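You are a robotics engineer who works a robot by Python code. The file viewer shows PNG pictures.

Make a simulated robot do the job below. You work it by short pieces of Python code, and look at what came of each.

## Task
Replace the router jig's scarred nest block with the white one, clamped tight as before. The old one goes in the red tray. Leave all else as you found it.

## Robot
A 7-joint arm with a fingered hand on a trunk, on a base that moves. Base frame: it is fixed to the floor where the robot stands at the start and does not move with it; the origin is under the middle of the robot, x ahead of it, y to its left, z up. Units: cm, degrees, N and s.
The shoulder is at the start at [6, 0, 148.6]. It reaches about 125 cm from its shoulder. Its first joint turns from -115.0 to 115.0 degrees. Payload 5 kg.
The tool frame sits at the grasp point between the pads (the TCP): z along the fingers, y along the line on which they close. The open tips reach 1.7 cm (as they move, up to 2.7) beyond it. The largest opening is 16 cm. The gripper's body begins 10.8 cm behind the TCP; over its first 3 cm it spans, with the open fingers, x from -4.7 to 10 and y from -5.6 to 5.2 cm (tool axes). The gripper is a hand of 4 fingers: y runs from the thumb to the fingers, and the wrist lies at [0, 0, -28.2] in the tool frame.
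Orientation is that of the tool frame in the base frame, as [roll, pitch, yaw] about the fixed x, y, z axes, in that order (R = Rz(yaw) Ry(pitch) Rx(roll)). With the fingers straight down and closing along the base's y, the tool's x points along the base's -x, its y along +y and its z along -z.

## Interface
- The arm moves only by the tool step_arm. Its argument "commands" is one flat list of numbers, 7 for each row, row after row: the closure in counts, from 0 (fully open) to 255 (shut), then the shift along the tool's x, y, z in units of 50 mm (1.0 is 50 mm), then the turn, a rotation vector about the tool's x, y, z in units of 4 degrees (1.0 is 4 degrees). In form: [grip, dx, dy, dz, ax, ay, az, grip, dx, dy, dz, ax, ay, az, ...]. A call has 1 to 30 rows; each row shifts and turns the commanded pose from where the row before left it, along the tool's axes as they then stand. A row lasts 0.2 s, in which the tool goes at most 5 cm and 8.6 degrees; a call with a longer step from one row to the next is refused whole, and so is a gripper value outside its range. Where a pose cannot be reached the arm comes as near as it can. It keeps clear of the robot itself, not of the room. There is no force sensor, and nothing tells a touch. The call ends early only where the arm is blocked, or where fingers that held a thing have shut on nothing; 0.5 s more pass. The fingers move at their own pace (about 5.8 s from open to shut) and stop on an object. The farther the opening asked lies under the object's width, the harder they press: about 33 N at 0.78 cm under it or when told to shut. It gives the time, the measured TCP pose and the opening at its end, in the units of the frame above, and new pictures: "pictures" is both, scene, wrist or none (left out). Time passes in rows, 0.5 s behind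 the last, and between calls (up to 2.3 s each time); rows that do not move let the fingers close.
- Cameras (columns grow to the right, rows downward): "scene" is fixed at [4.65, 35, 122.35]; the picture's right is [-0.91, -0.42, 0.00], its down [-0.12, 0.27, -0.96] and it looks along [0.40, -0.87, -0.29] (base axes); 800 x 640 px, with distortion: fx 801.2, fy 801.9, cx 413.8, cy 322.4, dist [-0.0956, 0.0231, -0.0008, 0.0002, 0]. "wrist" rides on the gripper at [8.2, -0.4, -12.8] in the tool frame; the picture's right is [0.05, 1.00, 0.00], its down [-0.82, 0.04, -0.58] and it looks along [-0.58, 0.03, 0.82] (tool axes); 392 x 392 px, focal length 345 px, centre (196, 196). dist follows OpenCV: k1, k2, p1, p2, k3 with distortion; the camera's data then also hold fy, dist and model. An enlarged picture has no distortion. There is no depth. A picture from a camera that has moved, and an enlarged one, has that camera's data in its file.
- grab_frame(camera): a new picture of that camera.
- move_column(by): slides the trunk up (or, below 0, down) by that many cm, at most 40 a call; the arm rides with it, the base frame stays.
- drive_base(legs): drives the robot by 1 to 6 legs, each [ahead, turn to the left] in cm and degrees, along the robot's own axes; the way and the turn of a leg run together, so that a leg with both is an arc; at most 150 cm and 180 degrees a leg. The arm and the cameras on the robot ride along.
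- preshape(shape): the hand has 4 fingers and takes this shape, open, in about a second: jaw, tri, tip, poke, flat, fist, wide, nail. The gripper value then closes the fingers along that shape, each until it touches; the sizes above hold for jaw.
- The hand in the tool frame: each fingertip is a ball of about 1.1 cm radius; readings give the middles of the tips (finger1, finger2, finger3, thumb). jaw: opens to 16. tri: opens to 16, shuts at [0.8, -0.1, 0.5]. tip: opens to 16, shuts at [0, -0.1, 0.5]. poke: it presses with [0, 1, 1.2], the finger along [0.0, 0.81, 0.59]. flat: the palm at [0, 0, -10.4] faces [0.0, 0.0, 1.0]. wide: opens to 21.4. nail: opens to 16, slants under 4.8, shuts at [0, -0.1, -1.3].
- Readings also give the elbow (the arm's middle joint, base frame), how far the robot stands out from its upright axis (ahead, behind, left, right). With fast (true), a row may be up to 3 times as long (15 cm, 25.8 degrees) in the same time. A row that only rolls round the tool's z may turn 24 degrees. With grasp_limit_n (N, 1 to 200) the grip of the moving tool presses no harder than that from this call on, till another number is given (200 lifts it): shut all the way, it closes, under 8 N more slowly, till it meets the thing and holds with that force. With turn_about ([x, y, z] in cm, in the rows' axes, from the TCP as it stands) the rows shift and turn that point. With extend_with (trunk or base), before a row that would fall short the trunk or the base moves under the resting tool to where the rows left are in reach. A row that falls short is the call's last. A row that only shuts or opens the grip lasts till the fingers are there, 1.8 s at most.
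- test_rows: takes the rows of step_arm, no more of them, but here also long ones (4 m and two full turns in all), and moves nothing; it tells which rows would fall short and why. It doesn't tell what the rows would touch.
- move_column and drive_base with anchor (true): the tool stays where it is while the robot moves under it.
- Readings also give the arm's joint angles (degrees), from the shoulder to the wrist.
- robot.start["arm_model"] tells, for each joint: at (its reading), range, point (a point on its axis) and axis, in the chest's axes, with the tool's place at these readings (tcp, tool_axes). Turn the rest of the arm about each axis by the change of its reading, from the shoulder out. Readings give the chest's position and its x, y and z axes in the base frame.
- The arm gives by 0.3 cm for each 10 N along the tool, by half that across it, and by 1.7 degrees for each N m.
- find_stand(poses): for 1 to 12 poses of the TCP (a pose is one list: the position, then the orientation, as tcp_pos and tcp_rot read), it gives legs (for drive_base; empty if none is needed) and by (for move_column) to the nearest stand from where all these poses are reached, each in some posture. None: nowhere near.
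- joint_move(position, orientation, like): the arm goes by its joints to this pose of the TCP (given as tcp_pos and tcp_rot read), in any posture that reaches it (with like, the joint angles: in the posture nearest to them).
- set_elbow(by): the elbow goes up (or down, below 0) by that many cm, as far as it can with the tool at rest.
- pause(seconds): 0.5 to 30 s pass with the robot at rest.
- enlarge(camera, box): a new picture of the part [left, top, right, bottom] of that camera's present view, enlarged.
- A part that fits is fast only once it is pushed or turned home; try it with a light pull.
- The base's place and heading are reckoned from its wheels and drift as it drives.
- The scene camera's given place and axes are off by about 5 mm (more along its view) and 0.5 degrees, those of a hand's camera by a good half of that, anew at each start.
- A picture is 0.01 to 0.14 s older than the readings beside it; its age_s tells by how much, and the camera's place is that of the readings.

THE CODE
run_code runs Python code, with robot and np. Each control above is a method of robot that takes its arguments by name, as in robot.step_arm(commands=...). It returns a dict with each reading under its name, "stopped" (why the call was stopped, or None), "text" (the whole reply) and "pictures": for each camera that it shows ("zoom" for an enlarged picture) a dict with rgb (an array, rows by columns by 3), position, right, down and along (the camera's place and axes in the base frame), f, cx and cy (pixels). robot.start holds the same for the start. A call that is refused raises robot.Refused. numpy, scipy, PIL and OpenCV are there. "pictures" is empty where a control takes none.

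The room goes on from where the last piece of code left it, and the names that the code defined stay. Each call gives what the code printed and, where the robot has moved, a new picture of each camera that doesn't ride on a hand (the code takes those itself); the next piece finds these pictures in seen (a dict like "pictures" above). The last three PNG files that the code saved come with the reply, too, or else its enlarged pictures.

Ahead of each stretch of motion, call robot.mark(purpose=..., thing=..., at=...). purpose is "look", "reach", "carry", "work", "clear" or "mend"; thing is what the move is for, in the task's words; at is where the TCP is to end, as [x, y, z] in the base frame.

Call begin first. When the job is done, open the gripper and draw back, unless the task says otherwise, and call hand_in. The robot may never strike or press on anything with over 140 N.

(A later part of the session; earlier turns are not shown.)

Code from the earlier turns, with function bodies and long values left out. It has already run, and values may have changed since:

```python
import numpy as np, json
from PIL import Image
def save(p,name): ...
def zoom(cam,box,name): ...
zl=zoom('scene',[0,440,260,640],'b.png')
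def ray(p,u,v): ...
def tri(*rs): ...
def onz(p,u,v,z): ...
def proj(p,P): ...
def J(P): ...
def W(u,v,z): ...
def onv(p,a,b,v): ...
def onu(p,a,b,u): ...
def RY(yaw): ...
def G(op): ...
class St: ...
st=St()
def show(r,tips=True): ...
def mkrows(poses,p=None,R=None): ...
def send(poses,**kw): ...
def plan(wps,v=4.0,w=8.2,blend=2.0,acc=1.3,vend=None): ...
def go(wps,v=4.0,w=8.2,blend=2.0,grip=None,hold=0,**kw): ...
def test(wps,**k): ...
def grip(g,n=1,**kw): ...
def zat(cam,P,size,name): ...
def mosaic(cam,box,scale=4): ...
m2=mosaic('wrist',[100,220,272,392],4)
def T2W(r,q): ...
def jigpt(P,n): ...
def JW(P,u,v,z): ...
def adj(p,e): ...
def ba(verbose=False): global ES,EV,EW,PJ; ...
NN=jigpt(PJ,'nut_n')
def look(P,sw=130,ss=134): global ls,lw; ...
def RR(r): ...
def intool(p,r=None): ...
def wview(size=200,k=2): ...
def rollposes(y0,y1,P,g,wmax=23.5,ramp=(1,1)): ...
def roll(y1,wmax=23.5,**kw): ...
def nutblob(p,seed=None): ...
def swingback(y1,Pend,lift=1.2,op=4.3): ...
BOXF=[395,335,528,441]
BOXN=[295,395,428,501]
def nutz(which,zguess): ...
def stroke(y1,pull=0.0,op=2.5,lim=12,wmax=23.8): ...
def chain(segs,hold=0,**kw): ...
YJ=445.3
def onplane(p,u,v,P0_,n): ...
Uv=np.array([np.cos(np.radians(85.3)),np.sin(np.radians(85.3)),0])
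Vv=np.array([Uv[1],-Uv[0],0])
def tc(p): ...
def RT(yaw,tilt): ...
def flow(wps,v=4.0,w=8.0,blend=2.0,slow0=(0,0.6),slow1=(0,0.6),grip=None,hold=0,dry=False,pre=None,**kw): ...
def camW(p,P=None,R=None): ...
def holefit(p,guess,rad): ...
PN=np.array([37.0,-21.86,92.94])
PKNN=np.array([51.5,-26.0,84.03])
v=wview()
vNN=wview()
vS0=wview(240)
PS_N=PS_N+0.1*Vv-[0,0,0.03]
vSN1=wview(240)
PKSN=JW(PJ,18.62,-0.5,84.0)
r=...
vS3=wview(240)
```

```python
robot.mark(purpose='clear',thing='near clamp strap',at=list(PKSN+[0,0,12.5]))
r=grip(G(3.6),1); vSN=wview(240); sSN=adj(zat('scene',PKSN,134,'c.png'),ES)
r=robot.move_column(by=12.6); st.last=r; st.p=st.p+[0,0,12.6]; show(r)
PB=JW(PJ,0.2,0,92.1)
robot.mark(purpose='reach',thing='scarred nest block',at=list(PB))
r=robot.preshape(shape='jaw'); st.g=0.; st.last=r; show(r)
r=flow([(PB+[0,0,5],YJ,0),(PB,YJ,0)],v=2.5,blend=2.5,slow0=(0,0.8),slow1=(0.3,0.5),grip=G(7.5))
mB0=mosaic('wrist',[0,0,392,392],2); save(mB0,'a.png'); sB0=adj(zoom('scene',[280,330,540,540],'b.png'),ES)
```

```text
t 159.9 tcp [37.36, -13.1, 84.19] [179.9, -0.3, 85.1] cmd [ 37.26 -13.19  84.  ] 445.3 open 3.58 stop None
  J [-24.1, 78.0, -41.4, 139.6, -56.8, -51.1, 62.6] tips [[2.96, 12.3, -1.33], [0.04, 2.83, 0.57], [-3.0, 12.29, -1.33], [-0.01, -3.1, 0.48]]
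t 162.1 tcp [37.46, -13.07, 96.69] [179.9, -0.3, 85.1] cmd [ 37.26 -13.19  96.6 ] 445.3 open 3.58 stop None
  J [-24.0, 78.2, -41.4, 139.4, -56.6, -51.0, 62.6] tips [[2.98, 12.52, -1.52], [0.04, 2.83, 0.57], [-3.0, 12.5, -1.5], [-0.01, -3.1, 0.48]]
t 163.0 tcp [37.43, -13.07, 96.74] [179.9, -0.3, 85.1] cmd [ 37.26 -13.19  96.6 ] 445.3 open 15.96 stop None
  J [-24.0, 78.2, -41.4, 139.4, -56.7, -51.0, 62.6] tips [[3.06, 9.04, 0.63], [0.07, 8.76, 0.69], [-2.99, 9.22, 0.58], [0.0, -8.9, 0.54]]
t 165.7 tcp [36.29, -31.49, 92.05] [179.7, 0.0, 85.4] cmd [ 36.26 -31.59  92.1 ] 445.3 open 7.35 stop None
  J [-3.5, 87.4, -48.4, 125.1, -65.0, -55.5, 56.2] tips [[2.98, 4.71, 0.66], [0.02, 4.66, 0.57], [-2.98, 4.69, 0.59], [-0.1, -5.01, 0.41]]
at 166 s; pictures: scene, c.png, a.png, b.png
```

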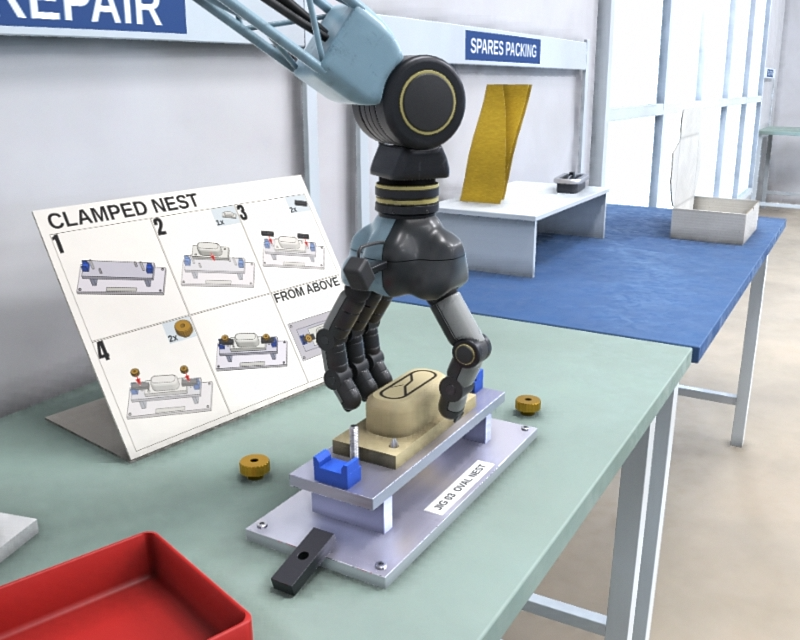

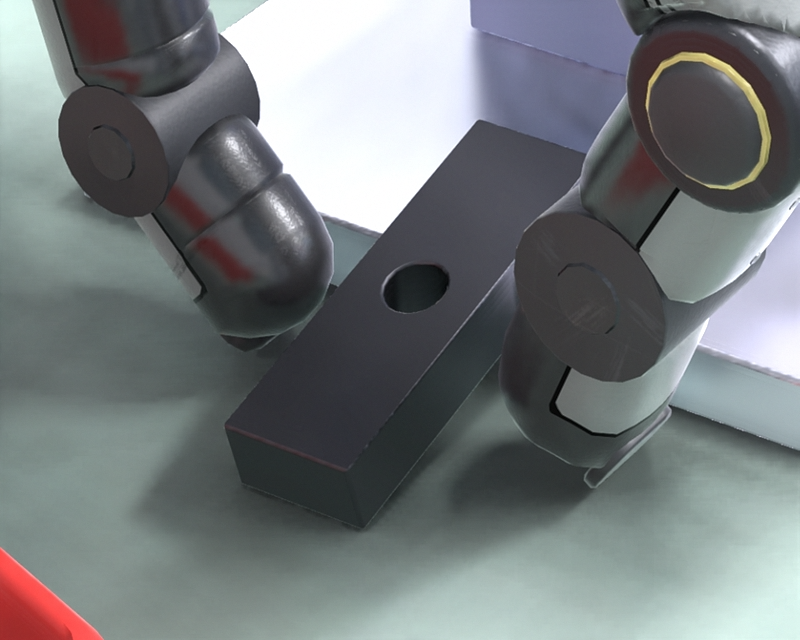

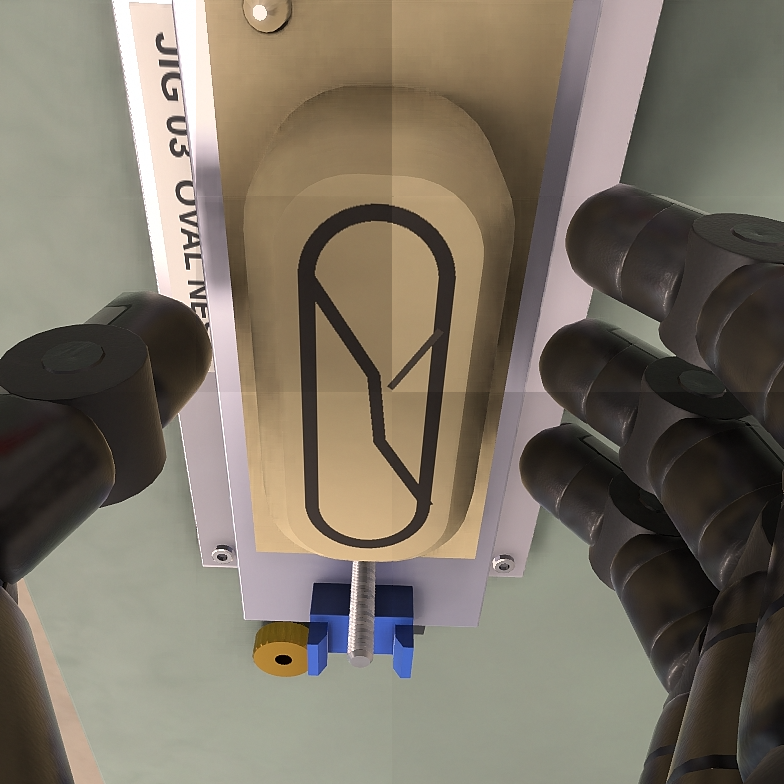

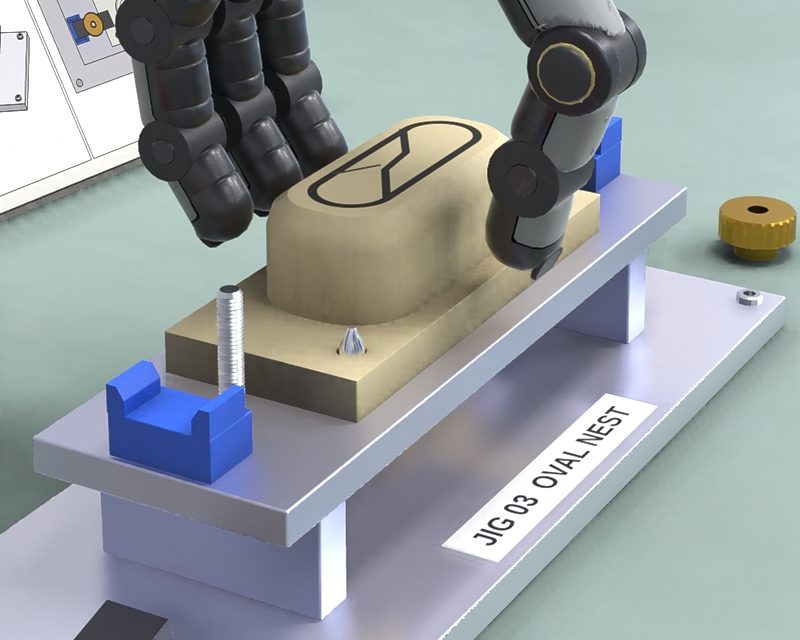

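```python
zl_=adj(zl,ES); m2_=adj(m2,EW)
T1,e1=tri(ray(zl_,472,286),ray(m2_,-8,577)); T2,e2=tri(ray(zl_,769,540),ray(m2_,440,657)); print(T1,e1,T2,e2)
zr=T2[2]
a1,a2=onz(zl_,440,291,zr),onz(zl_,0,465,zr); b1,b2=onz(zl_,495,293,zr),onz(zl_,762,524,zr); c1,c2=onz(zl_,750,562,zr),onz(zl_,595,640,zr)
print(a1,a2,b1,b2,c1,c2)
TA=(a2-a1)/np.linalg.norm(a2-a1); TB=np.array([TA[1],-TA[0],0]); print(np.degrees(np.arctan2(TA[1],TA[0])),(a1-c1)@TB,(b2-b1)@TA)
TE=a1+TA*((b1-a1)@TA)-TB*((a1-c1)@TB)/2; print('end mid',TE)
YT=360+np.degrees(np.arctan2(TA[1],TA[0]))
r=grip(G(4.6),2,grasp_limit_n=25)
mB1=mosaic('wrist',[0,0,392,392],2); rB1=r
PT=TE+TA*12.5; PT[2]=92.5
robot.mark(purpose='carry',thing='scarred nest block to the red tray',at=[*(TE+TA*11)[:2],86.2])
r=flow([(PB+[0,0,3.0],YJ,0)],v=0.7,slow0=(0.6,0.3),slow1=(0,0.7))
mB2=mosaic('wrist',[0,0,392,392],2); save(mB1,'a.png'); save(mB2,'b.png'); sB2=adj(zoom('scene',[280,330,540,540],'c.png'),ES)
```

```text
[48.66 -7.31 86.61] [0.05, 0.05] [34.31 -1.75 86.6 ] [0.0, 0.0]
[49.23 -6.71 86.6 ] [53.45  4.01 86.6 ] [47.75 -7.28 86.6 ] [34.82 -2.16 86.6 ] [34.24 -0.91 86.6 ] [35.78  2.73 86.6 ]
68.52532886207754 16.07415504727259 0.03258433971968738
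end mid [41.36 -4.77 86.6 ]
t 167.4 tcp [36.27, -31.47, 92.03] [179.5, 0.0, 85.2] cmd [ 36.26 -31.59  92.1 ] 445.3 open 4.76 stop None
  J [-3.5, 87.4, -48.4, 125.2, -64.7, -55.6, 56.0] tips [[2.96, 3.38, 0.53], [0.02, 3.44, 0.64], [-2.98, 3.45, 0.57], [0.04, -3.64, 0.47]]
t 169.4 tcp [36.46, -31.45, 95.12] [179.7, 0.1, 85.4] cmd [ 36.26 -31.59  95.1 ] 445.3 open 4.8 stop None
  J [-4.4, 84.9, -50.5, 127.4, -67.4, -56.2, 56.6] tips [[2.96, 3.38, 0.53], [0.02, 3.44, 0.64], [-2.98, 3.45, 0.57], [0.03, -3.71, 0.4]]
at 169 s; pictures: scene, a.png, b.png, c.png
```

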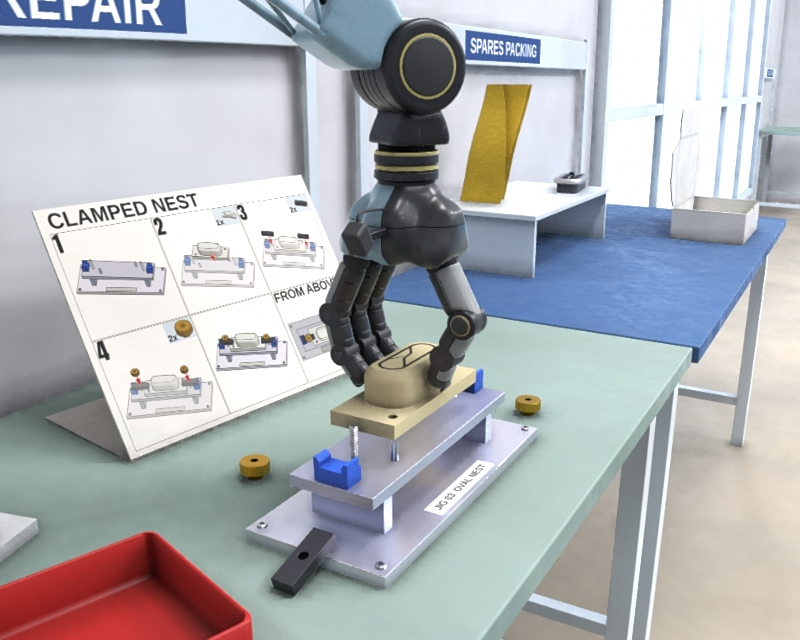

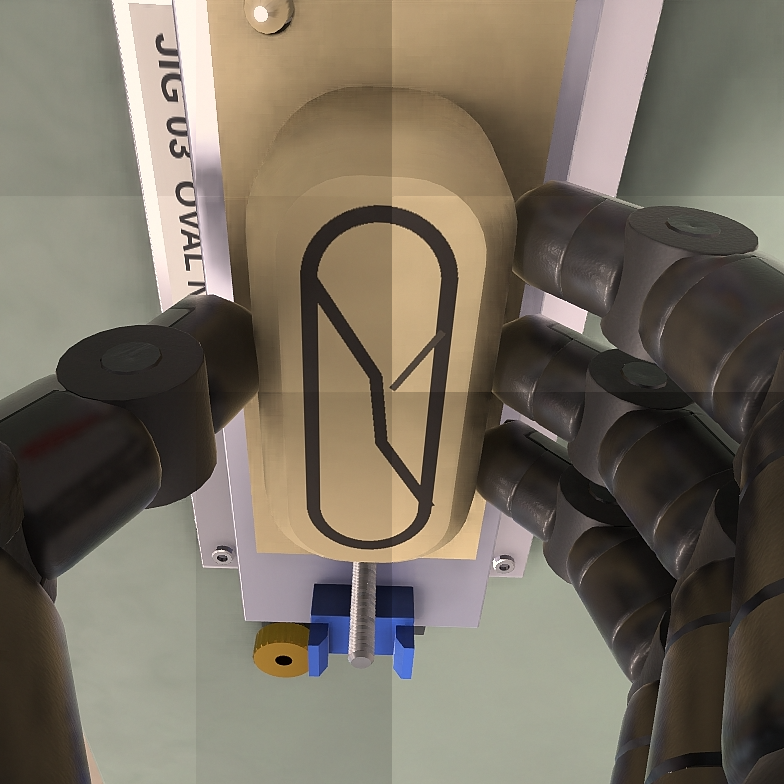

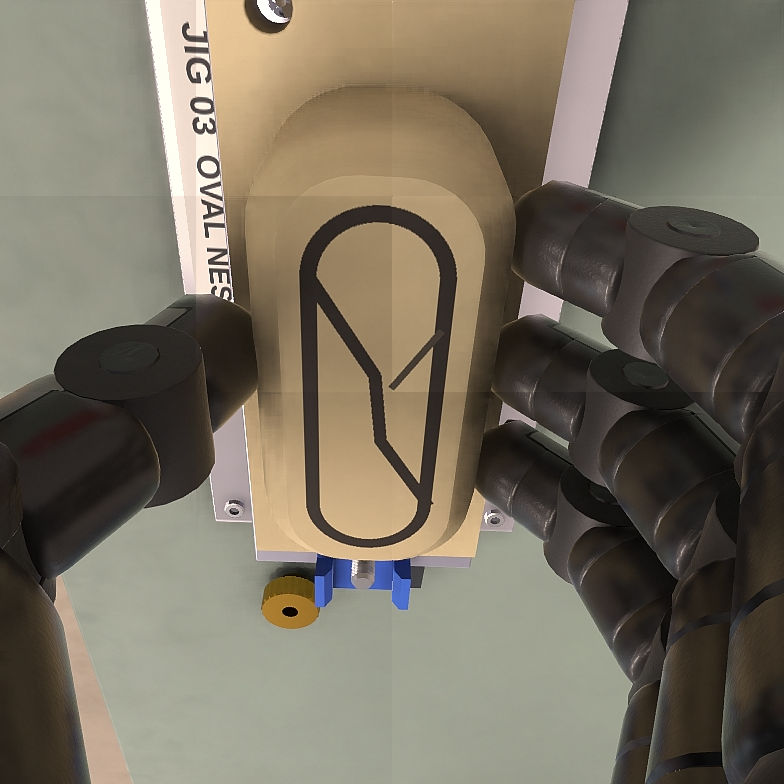

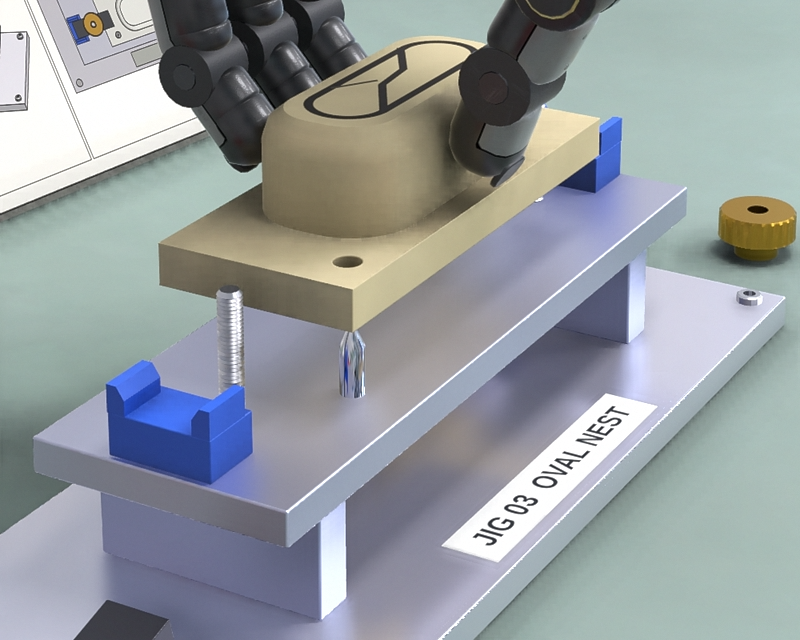

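```python
wps=[(PB+[0,0,7.5],YJ,0),(np.array([PT[0],PT[1],98.5]),YT,0),(PT,YT,0)]
flow(wps,dry=True)
r=flow(wps,blend=[2.2,3.0],slow0=(1.0,0.8),slow1=(0,0.8))
print(r['elbow'])
mT=mosaic('wrist',[0,0,392,392],2); save(mT,'a.png')
```

```text
every row is in reach
fingertips at the last pose, as now bent (base frame): [[50.3, 8.5, 91.9], [49.2, 5.7, 91.9], [48.1, 2.9, 91.9], [42.6, 8.3, 92.1]]
t 173.2 tcp [46.15, 7.04, 92.38] [180.0, -0.1, 68.6] cmd [45.93  6.86 92.5 ] 428.5 open 4.8 stop None
  J [-38.4, 70.7, -26.8, 128.8, -57.5, -30.4, 103.9] tips [[2.96, 3.38, 0.53], [0.02, 3.44, 0.64], [-2.98, 3.45, 0.57], [0.03, -3.71, 0.4]]
[45.31, 28.34, 161.62]
at 173 s; pictures: scene, a.png
```

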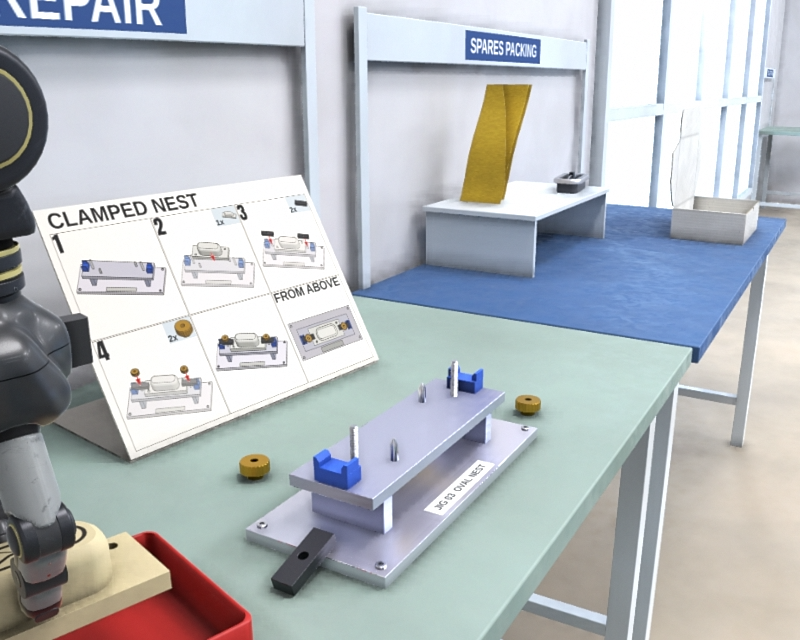

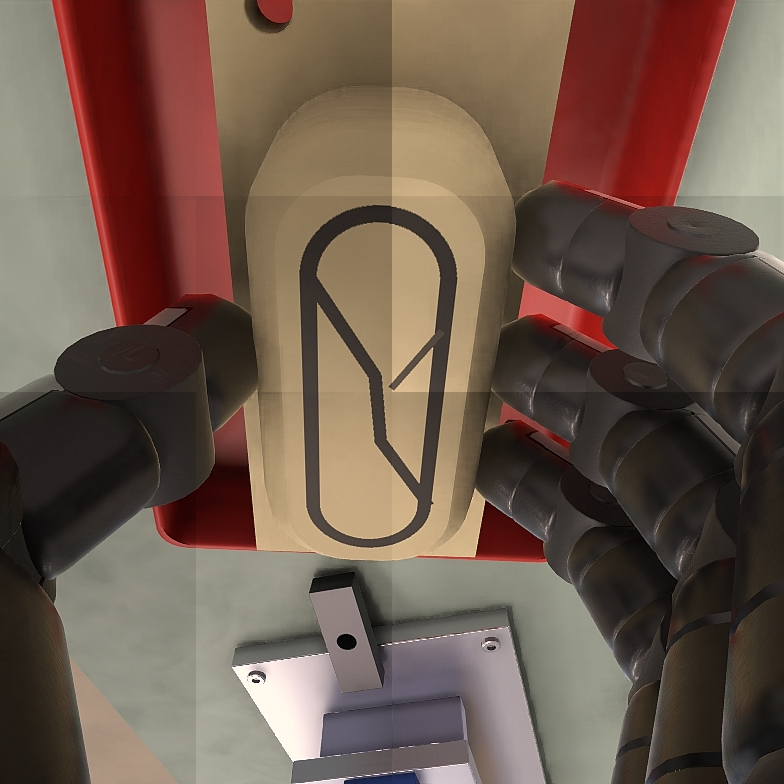

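```python
sP=adj(zoom('scene',[340,345,500,473],'c.png'),ES)
c=camW(mT)
for uv in [(53,0),(735,0),(200,547)]:
    X=onz(c,*uv,86.6)-TE; print(X@TA,X@TB)
PT2=TE+TA*10.6; PT2[2]=86.2; PT2[:2]-=[0.15,0.1]
r=flow([(PT2+[0,0,3.5],YT,0),(PT2,YT,0)],v=2,blend=1.5,slow0=(0,0.7),slow1=(0.7,0.3))
mT2=mosaic('wrist',[0,0,392,392],2); save(mT2,'a.png'); sT=adj(zoom('scene',[0,500,175,640],'b.png'),ES)
```

```text
18.806984409127733 -7.888993710637449
19.67741323760424 8.162642345275458
0.04867772822521712 -6.432751653126452
t 174.8 tcp [45.31, 5.2, 86.4] [179.9, -0.1, 68.5] cmd [45.09  5.   86.2 ] 428.5 open 4.8 stop None
  J [-38.1, 79.5, -26.9, 124.7, -51.5, -34.6, 100.3] tips [[2.96, 3.38, 0.53], [0.02, 3.44, 0.64], [-2.98, 3.45, 0.57], [0.03, -3.71, 0.4]]
at 175 s; pictures: scene, c.png, a.png, b.png
```

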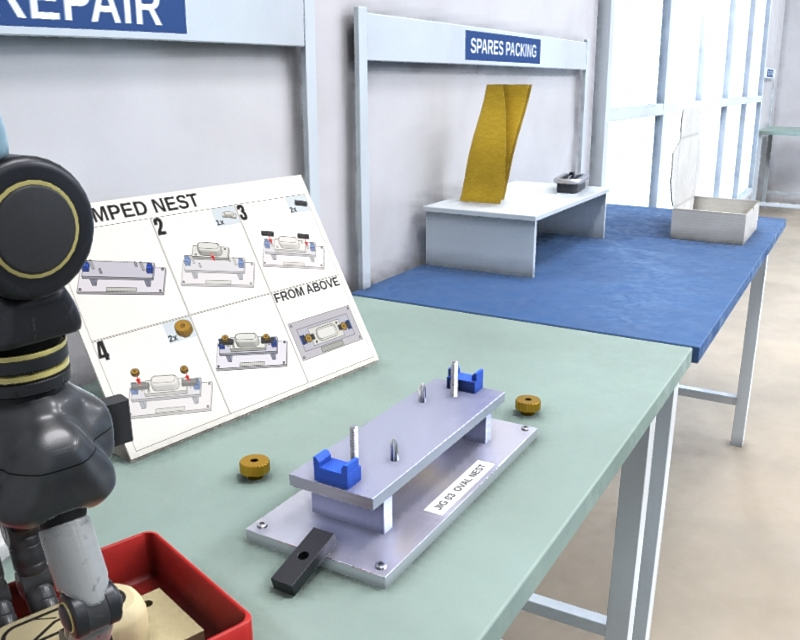

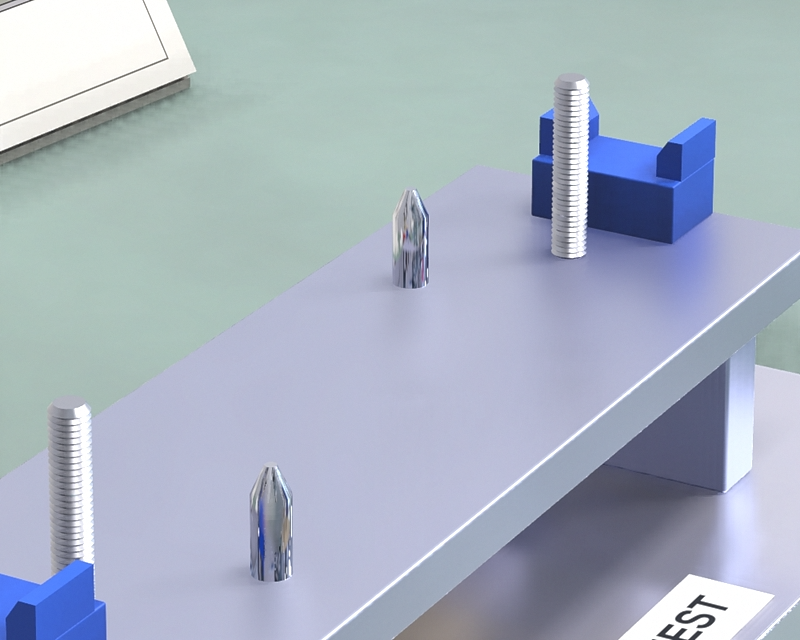

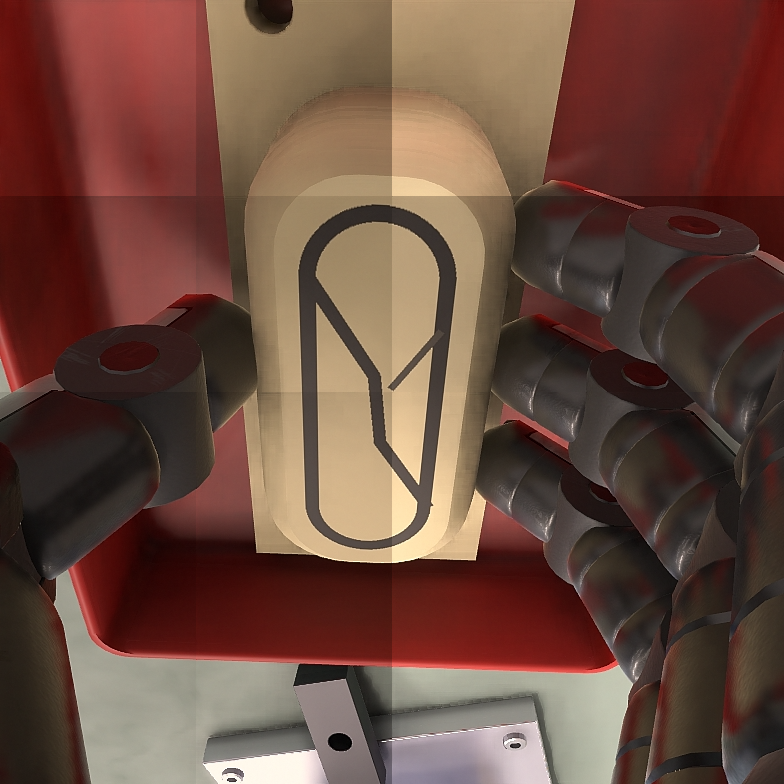

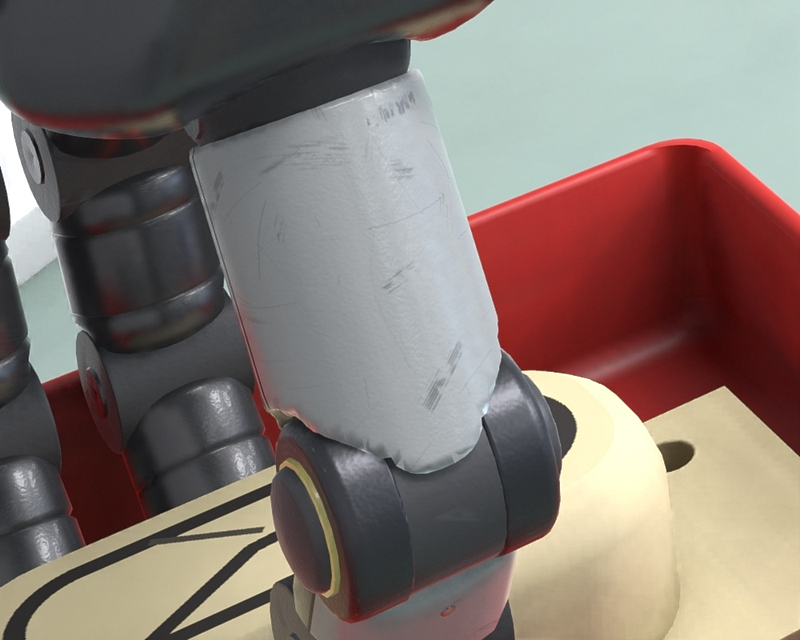

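```python
k0,k1,k2=onz(zl_,127,254,83.62),onz(zl_,0,347,83.62),onz(zl_,0,236,83.62)
ua=(k1-k0)/np.linalg.norm(k1-k0); va_=np.array([ua[1],-ua[0],0]); WB=k0+8.5*ua+3.5*va_; YW=360+np.degrees(np.arctan2(ua[1],ua[0])); print(k0,WB,YW,np.degrees(np.arctan2(*(k2-k0)[1::-1])))
robot.mark(purpose='clear',thing='scarred nest block',at=list(PT2+[0,0,7]))
r=grip(G(6.8),1)
mT3=mosaic('wrist',[0,0,392,392],2); save(mT3,'b.png')
robot.mark(purpose='reach',thing='white nest block',at=[WB[0],WB[1],85.9])
r=flow([(PT2+[0,0,8.5],YT,0),(np.array([WB[0],WB[1],95.0]),YW,0),(np.array([WB[0],WB[1],92.0]),YW,0)],blend=[3,1.5],slow0=(0.5,0.8),slow1=(0,0.7))
mW0=mosaic('wrist',[0,0,392,392],2); save(mW0,'a.png')
```

```text
[63.42 -7.69 83.62] [65.37  1.29 83.62] 460.10683688727875 11.711377486731353
t 176.2 tcp [45.16, 5.06, 86.2] [179.9, -0.1, 68.5] cmd [45.09  5.   86.2 ] 428.5 open 6.73 stop None
  J [-38.0, 79.6, -26.8, 124.6, -51.5, -34.5, 100.4] tips [[3.01, 4.42, 0.51], [-0.03, 4.4, 0.58], [-2.98, 4.4, 0.64], [-0.06, -4.7, 0.45]]
t 179.1 tcp [65.48, 1.32, 92.09] [180.0, 0.1, 100.1] cmd [65.37  1.29 92.  ] 460.1 open 6.76 stop None
  J [-29.7, 74.4, -34.4, 104.2, -96.8, -33.2, 107.2] tips [[3.01, 4.42, 0.51], [-0.05, 4.47, 0.6], [-2.98, 4.4, 0.64], [-0.06, -4.7, 0.45]]
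at 179 s; pictures: scene, b.png, a.png
```

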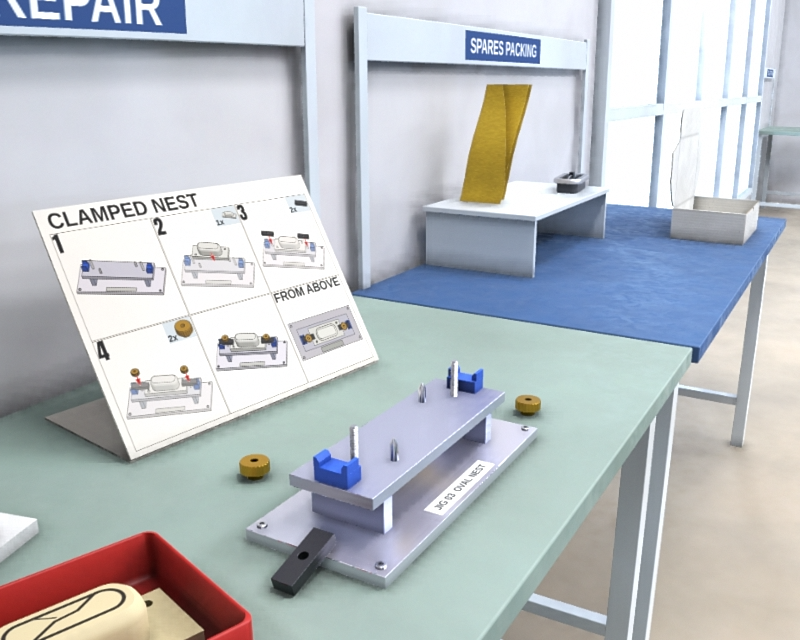

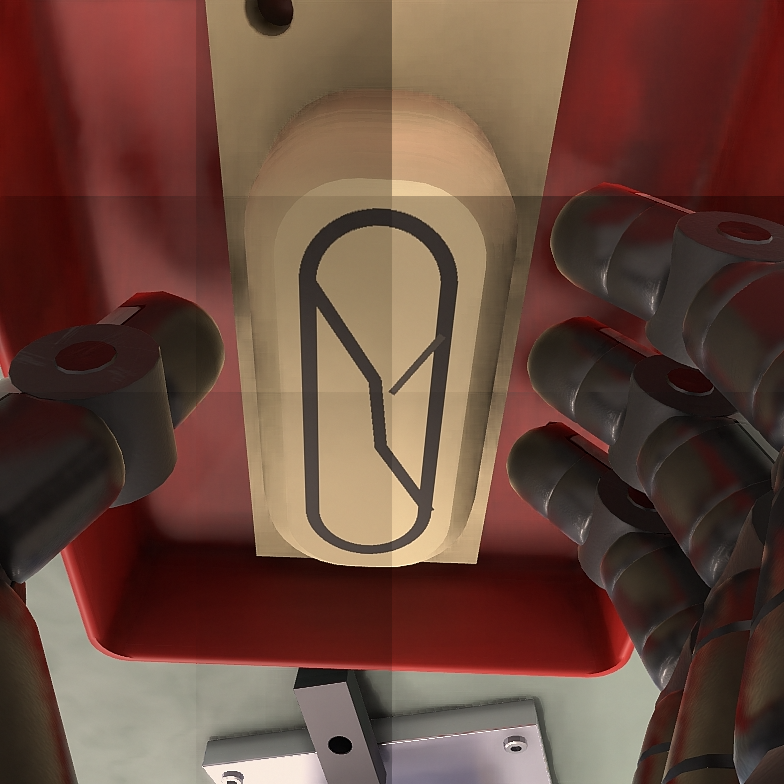

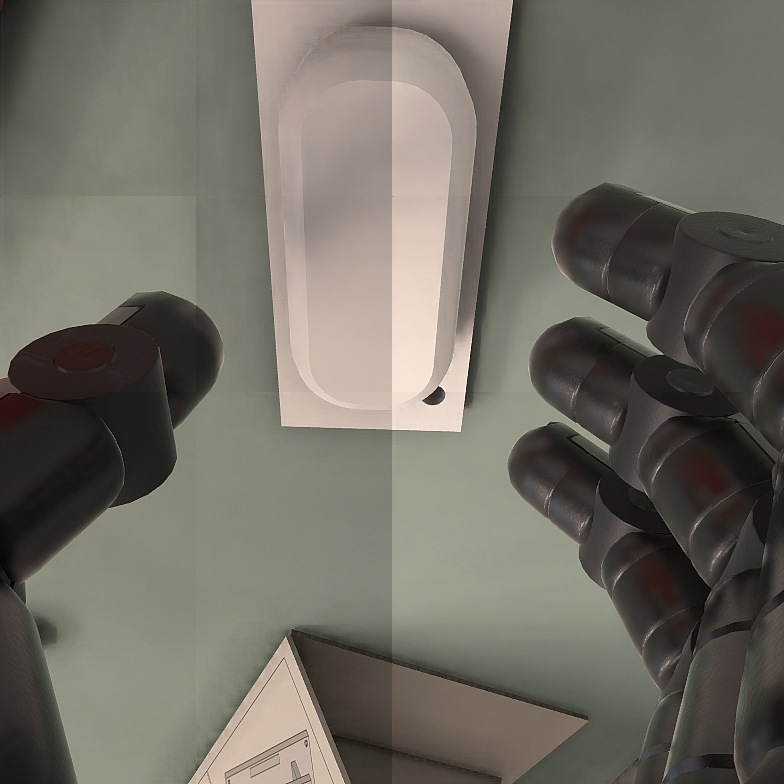

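```python
def blockpose(m,zt,fl,fr,tl,tr):
    c=tc(m); A,B,Cc,D=[onz(c,*q,zt) for q in (fl,fr,tl,tr)]
    d=(Cc-A)/np.linalg.norm(Cc-A)+(D-B)/np.linalg.norm(D-B); d/=np.linalg.norm(d); n=np.array([-d[1],d[0],0])
    cen=(A+B)/2+8.5*d
    print('widths',round((B-A)@n,2),round((D-Cc)@n,2),'centre',cen,'angle',round(np.degrees(np.arctan2(d[1],d[0])),2)); return cen,np.degrees(np.arctan2(d[1],d[0]))
co,ao=blockpose(mB1,2.22,(256,553),(476,559),(207,0),(576,0))
cw,aw=blockpose(mW0,92.05-83.62,(282,426),(461,432),(251,0),(513,0))
print('hole',onz(tc(mW0),433,395,8.43)-cw)
PW=st.p+st.R.apply([cw[0]+0.2,cw[1],0]); PW[2]=85.83; YW2=YW-aw; print(PW,YW2)
r=flow([(PW+[0,0,3.5],YW2,0),(PW,YW2,0)],v=2,blend=1,slow0=(0,0.7),slow1=(0.3,0.5))
mW1=mosaic('wrist',[0,0,392,392],2); save(mW1,'a.png')
```

```text
widths 7.07 7.02 centre [-0.29 -0.04  2.22] angle -0.11
widths 7.03 7.05 centre [-0.01 -0.19  8.43] angle -1.05
hole [-6.73  2.41  0.  ]
[65.15  1.45 85.83] 461.155232049519
t 180.4 tcp [65.33, 1.59, 85.86] [179.7, 0.0, 101.3] cmd [65.15  1.45 85.83] 461.2 open 6.76 stop None
  J [-27.6, 80.1, -31.1, 99.8, -92.4, -30.6, 103.3] tips [[3.01, 4.42, 0.51], [-0.05, 4.47, 0.6], [-2.98, 4.4, 0.64], [-0.06, -4.7, 0.45]]
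at 180 s; pictures: scene, a.png
```

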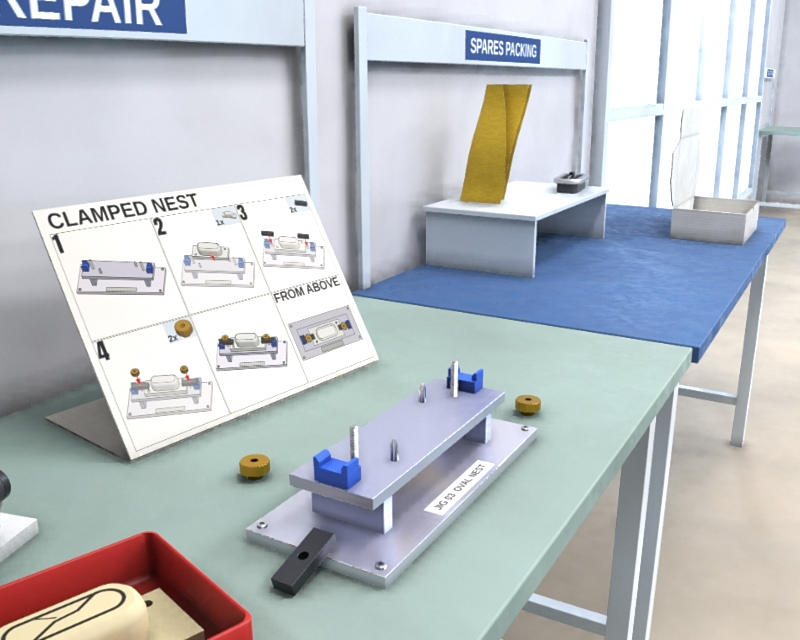

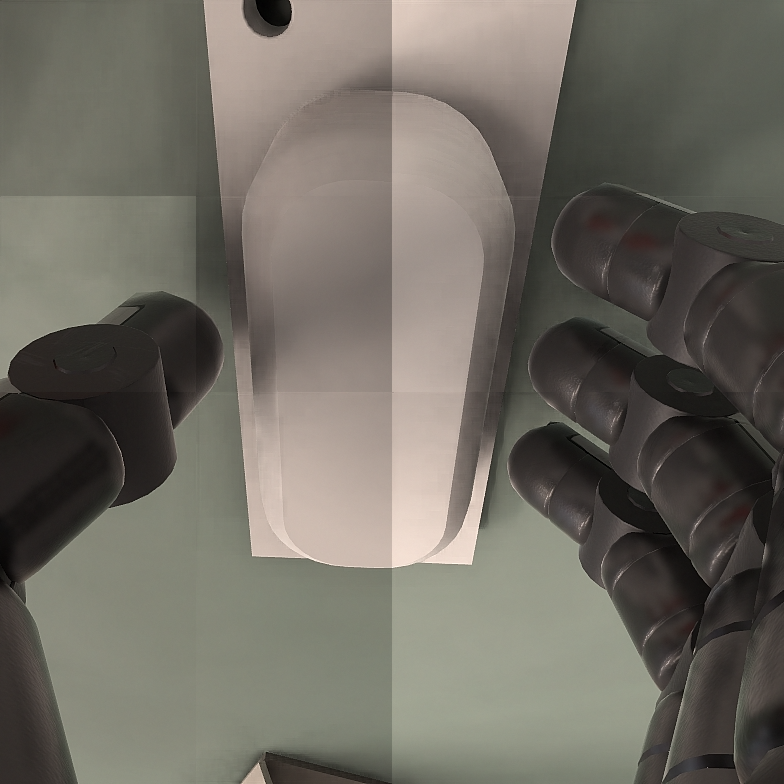

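```python
r=grip(G(4.6),2,grasp_limit_n=25)
robot.mark(purpose='carry',thing='white nest block onto the jig pins',at=list(PB))
r=flow([(np.array([PW[0],PW[1],99.0]),YW2,0),(PB+[0,0,7.8],YJ,0),(PB+[0,0,3.0],YJ,0)],blend=[4.5,2.2],slow0=(0.4,0.4),slow1=(0.6,0.5))
mW2=mosaic('wrist',[0,0,392,392],2); save(mW2,'a.png'); sW2=adj(zoom('scene',[280,330,540,540],'c.png'),ES)
```

```text
t 182.1 tcp [65.34, 1.58, 85.88] [179.6, -0.1, 101.3] cmd [65.15  1.45 85.83] 461.2 open 4.79 stop None
  J [-27.6, 80.0, -31.0, 99.9, -91.9, -30.5, 102.8] tips [[3.0, 3.53, 0.61], [0.01, 3.44, 0.57], [-2.97, 3.33, 0.62], [0.04, -3.64, 0.41]]
t 186.7 tcp [36.32, -31.51, 95.02] [179.9, -0.1, 85.5] cmd [ 36.26 -31.59  95.1 ] 445.3 open 4.79 stop None
  J [3.0, 77.3, -43.2, 127.2, -69.1, -45.7, 51.2] tips [[3.0, 3.53, 0.61], [-0.01, 3.49, 0.72], [-2.99, 3.48, 0.64], [0.04, -3.64, 0.41]]
at 187 s; pictures: scene, a.png, c.png
```

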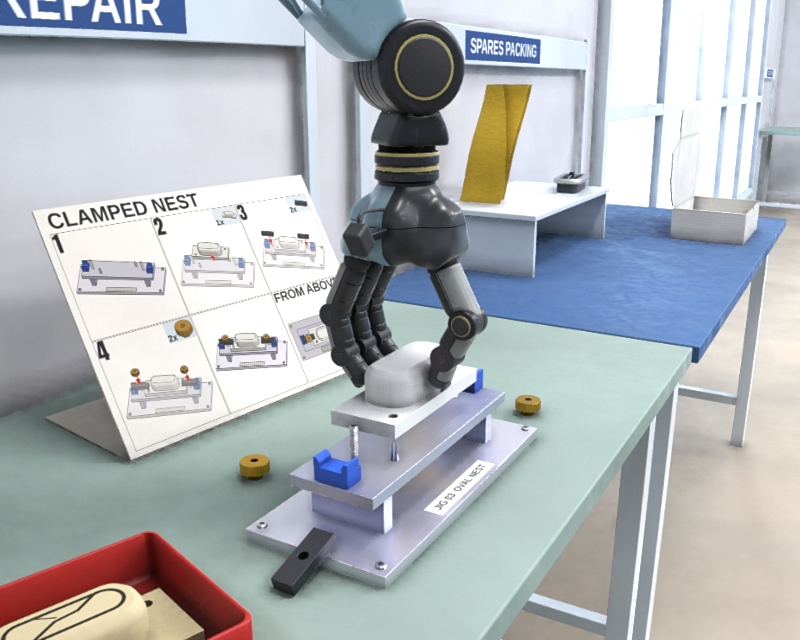

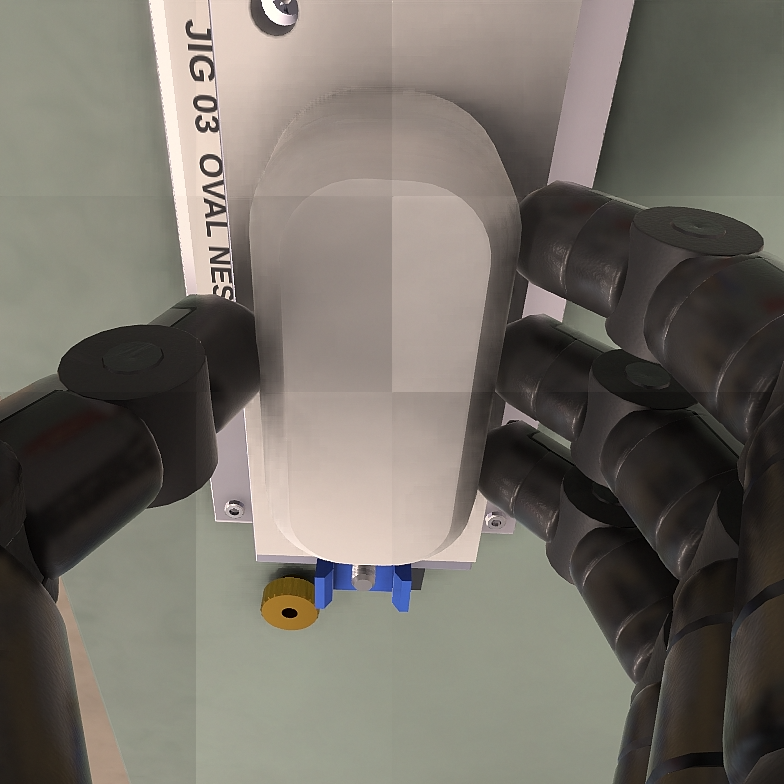

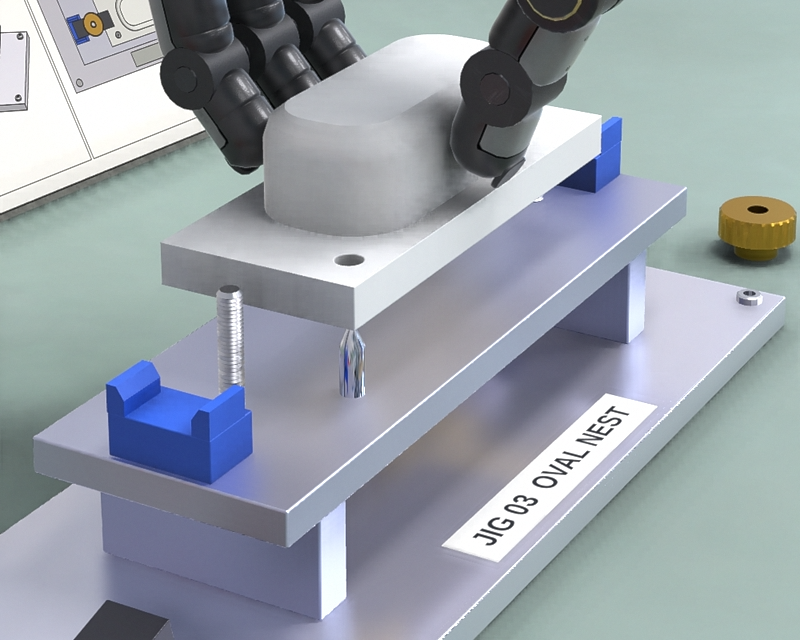

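```python
r=flow([(PB+[0,0,-0.1],YJ,0)],v=0.45,slow0=(0.3,0.35),slow1=(0.3,0.3))
mW3=mosaic('wrist',[0,0,392,392],2); save(mW3,'a.png'); sW3=adj(zoom('scene',[280,330,540,540],'c.png'),ES)
```

```text
t 188.5 tcp [36.31, -31.52, 92.06] [180.0, 0.0, 85.5] cmd [ 36.26 -31.59  92.  ] 445.3 open 4.79 stop None
  J [3.5, 80.7, -41.6, 124.8, -66.2, -45.8, 50.6] tips [[3.0, 3.53, 0.61], [0.0, 3.49, 0.62], [-3.0, 3.35, 0.58], [0.04, -3.64, 0.41]]
at 189 s; pictures: scene, a.png, c.png
```

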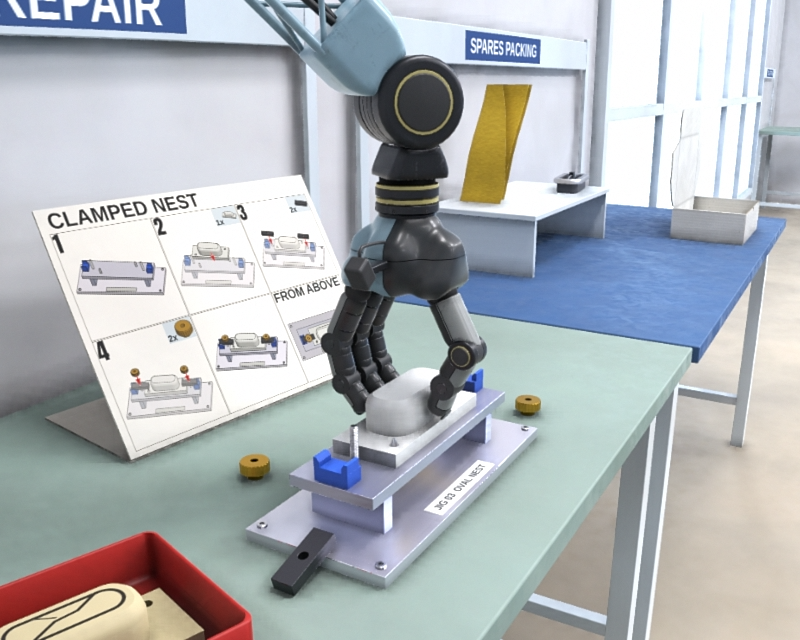

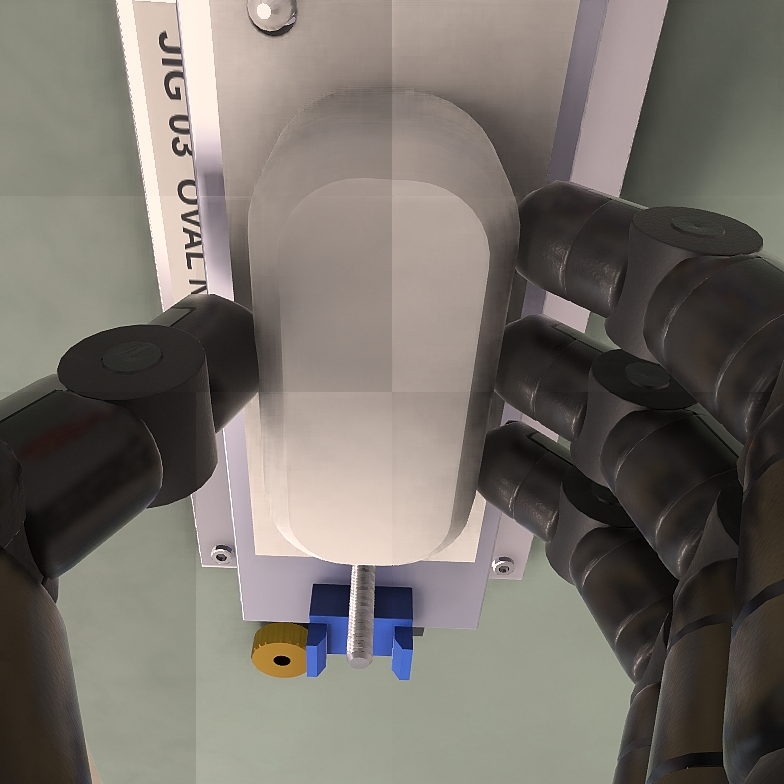

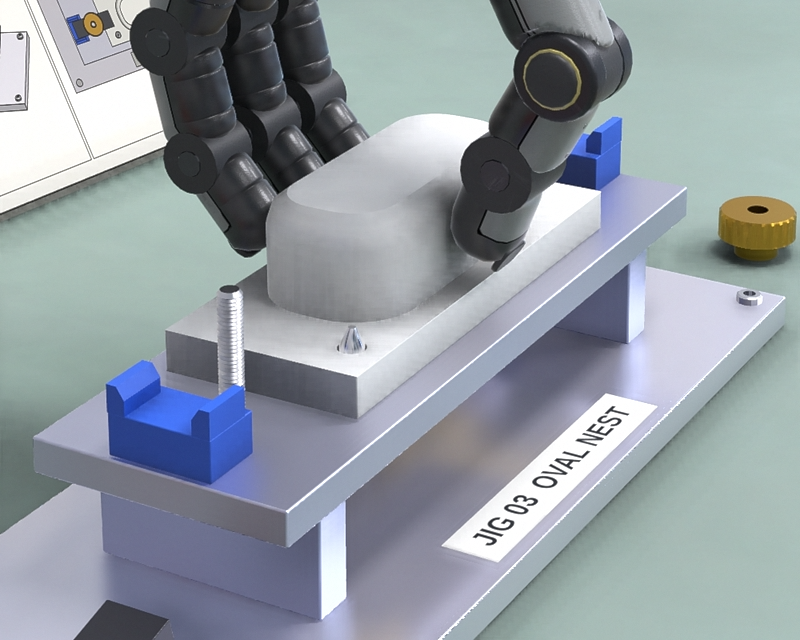

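```python
r=send([(PB+[0,0,-0.22],st.R,st.g),(PB+[0,0,-0.32],st.R,st.g),(PB+[0,0,-0.32],st.R,st.g)])
robot.mark(purpose='clear',thing='white nest block',at=list(PB+[0,0,5]))
r=flow([(PB+[0,0,5],YJ,0)],v=2,slow0=(0.3,0.6),slow1=(0,0.9),pre=G(7.2))
r=robot.preshape(shape='tip'); st.g=0.; st.last=r
robot.mark(purpose='reach',thing='near clamp strap',at=list(PKSN))
r=flow([(PKSN+[0,0,13],YJ,0),(PKSN+[0,0,4.5],YJ,0)],v=2.2,blend=3,slow0=(0,0.8),slow1=(0,0.8),grip=G(3.6))
if r['opening']<5: r=flow([(PKSN+[0,0,-0.03],YJ,0)],v=1.5,slow0=(0,0.8),slow1=(0.3,0.4))
v=wview(240); Image.fromarray(np.hstack([vSN['rgb'],v['rgb']])).save('a.png')
a=zoom('scene',BOXN,'b.png'); b=zoom('scene',BOXF,'c.png')
```

```text
t 191.7 tcp [36.31, -31.6, 97.05] [179.8, 0.0, 85.5] cmd [ 36.26 -31.59  97.1 ] 445.3 open 7.15 stop None
  J [2.5, 75.3, -44.6, 128.6, -71.0, -45.9, 51.8] tips [[3.04, 4.69, 0.63], [-0.03, 4.55, 0.61], [-3.04, 4.62, 0.54], [0.1, -4.91, 0.37]]
t 195.7 tcp [37.29, -13.08, 88.5] [179.9, -0.1, 85.5] cmd [ 37.26 -13.19  88.5 ] 445.3 open 3.63 stop None
  J [-15.4, 81.8, -30.7, 132.8, -46.8, -43.9, 52.7] tips [[2.99, 11.94, -1.07], [0.0, 2.6, 0.65], [-2.95, 12.19, -1.18], [0.13, -3.15, 0.38]]
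t 197.2 tcp [37.37, -13.15, 83.95] [179.9, 0.0, 85.5] cmd [ 37.26 -13.19  83.97] 445.3 open 3.71 stop None
  J [-15.0, 87.0, -28.8, 128.2, -43.9, -44.0, 52.5] tips [[2.99, 12.27, -1.22], [0.02, 2.88, 0.62], [-2.96, 12.46, -1.48], [0.13, -3.15, 0.38]]
at 197 s; pictures: scene, a.png, b.png, c.png
```

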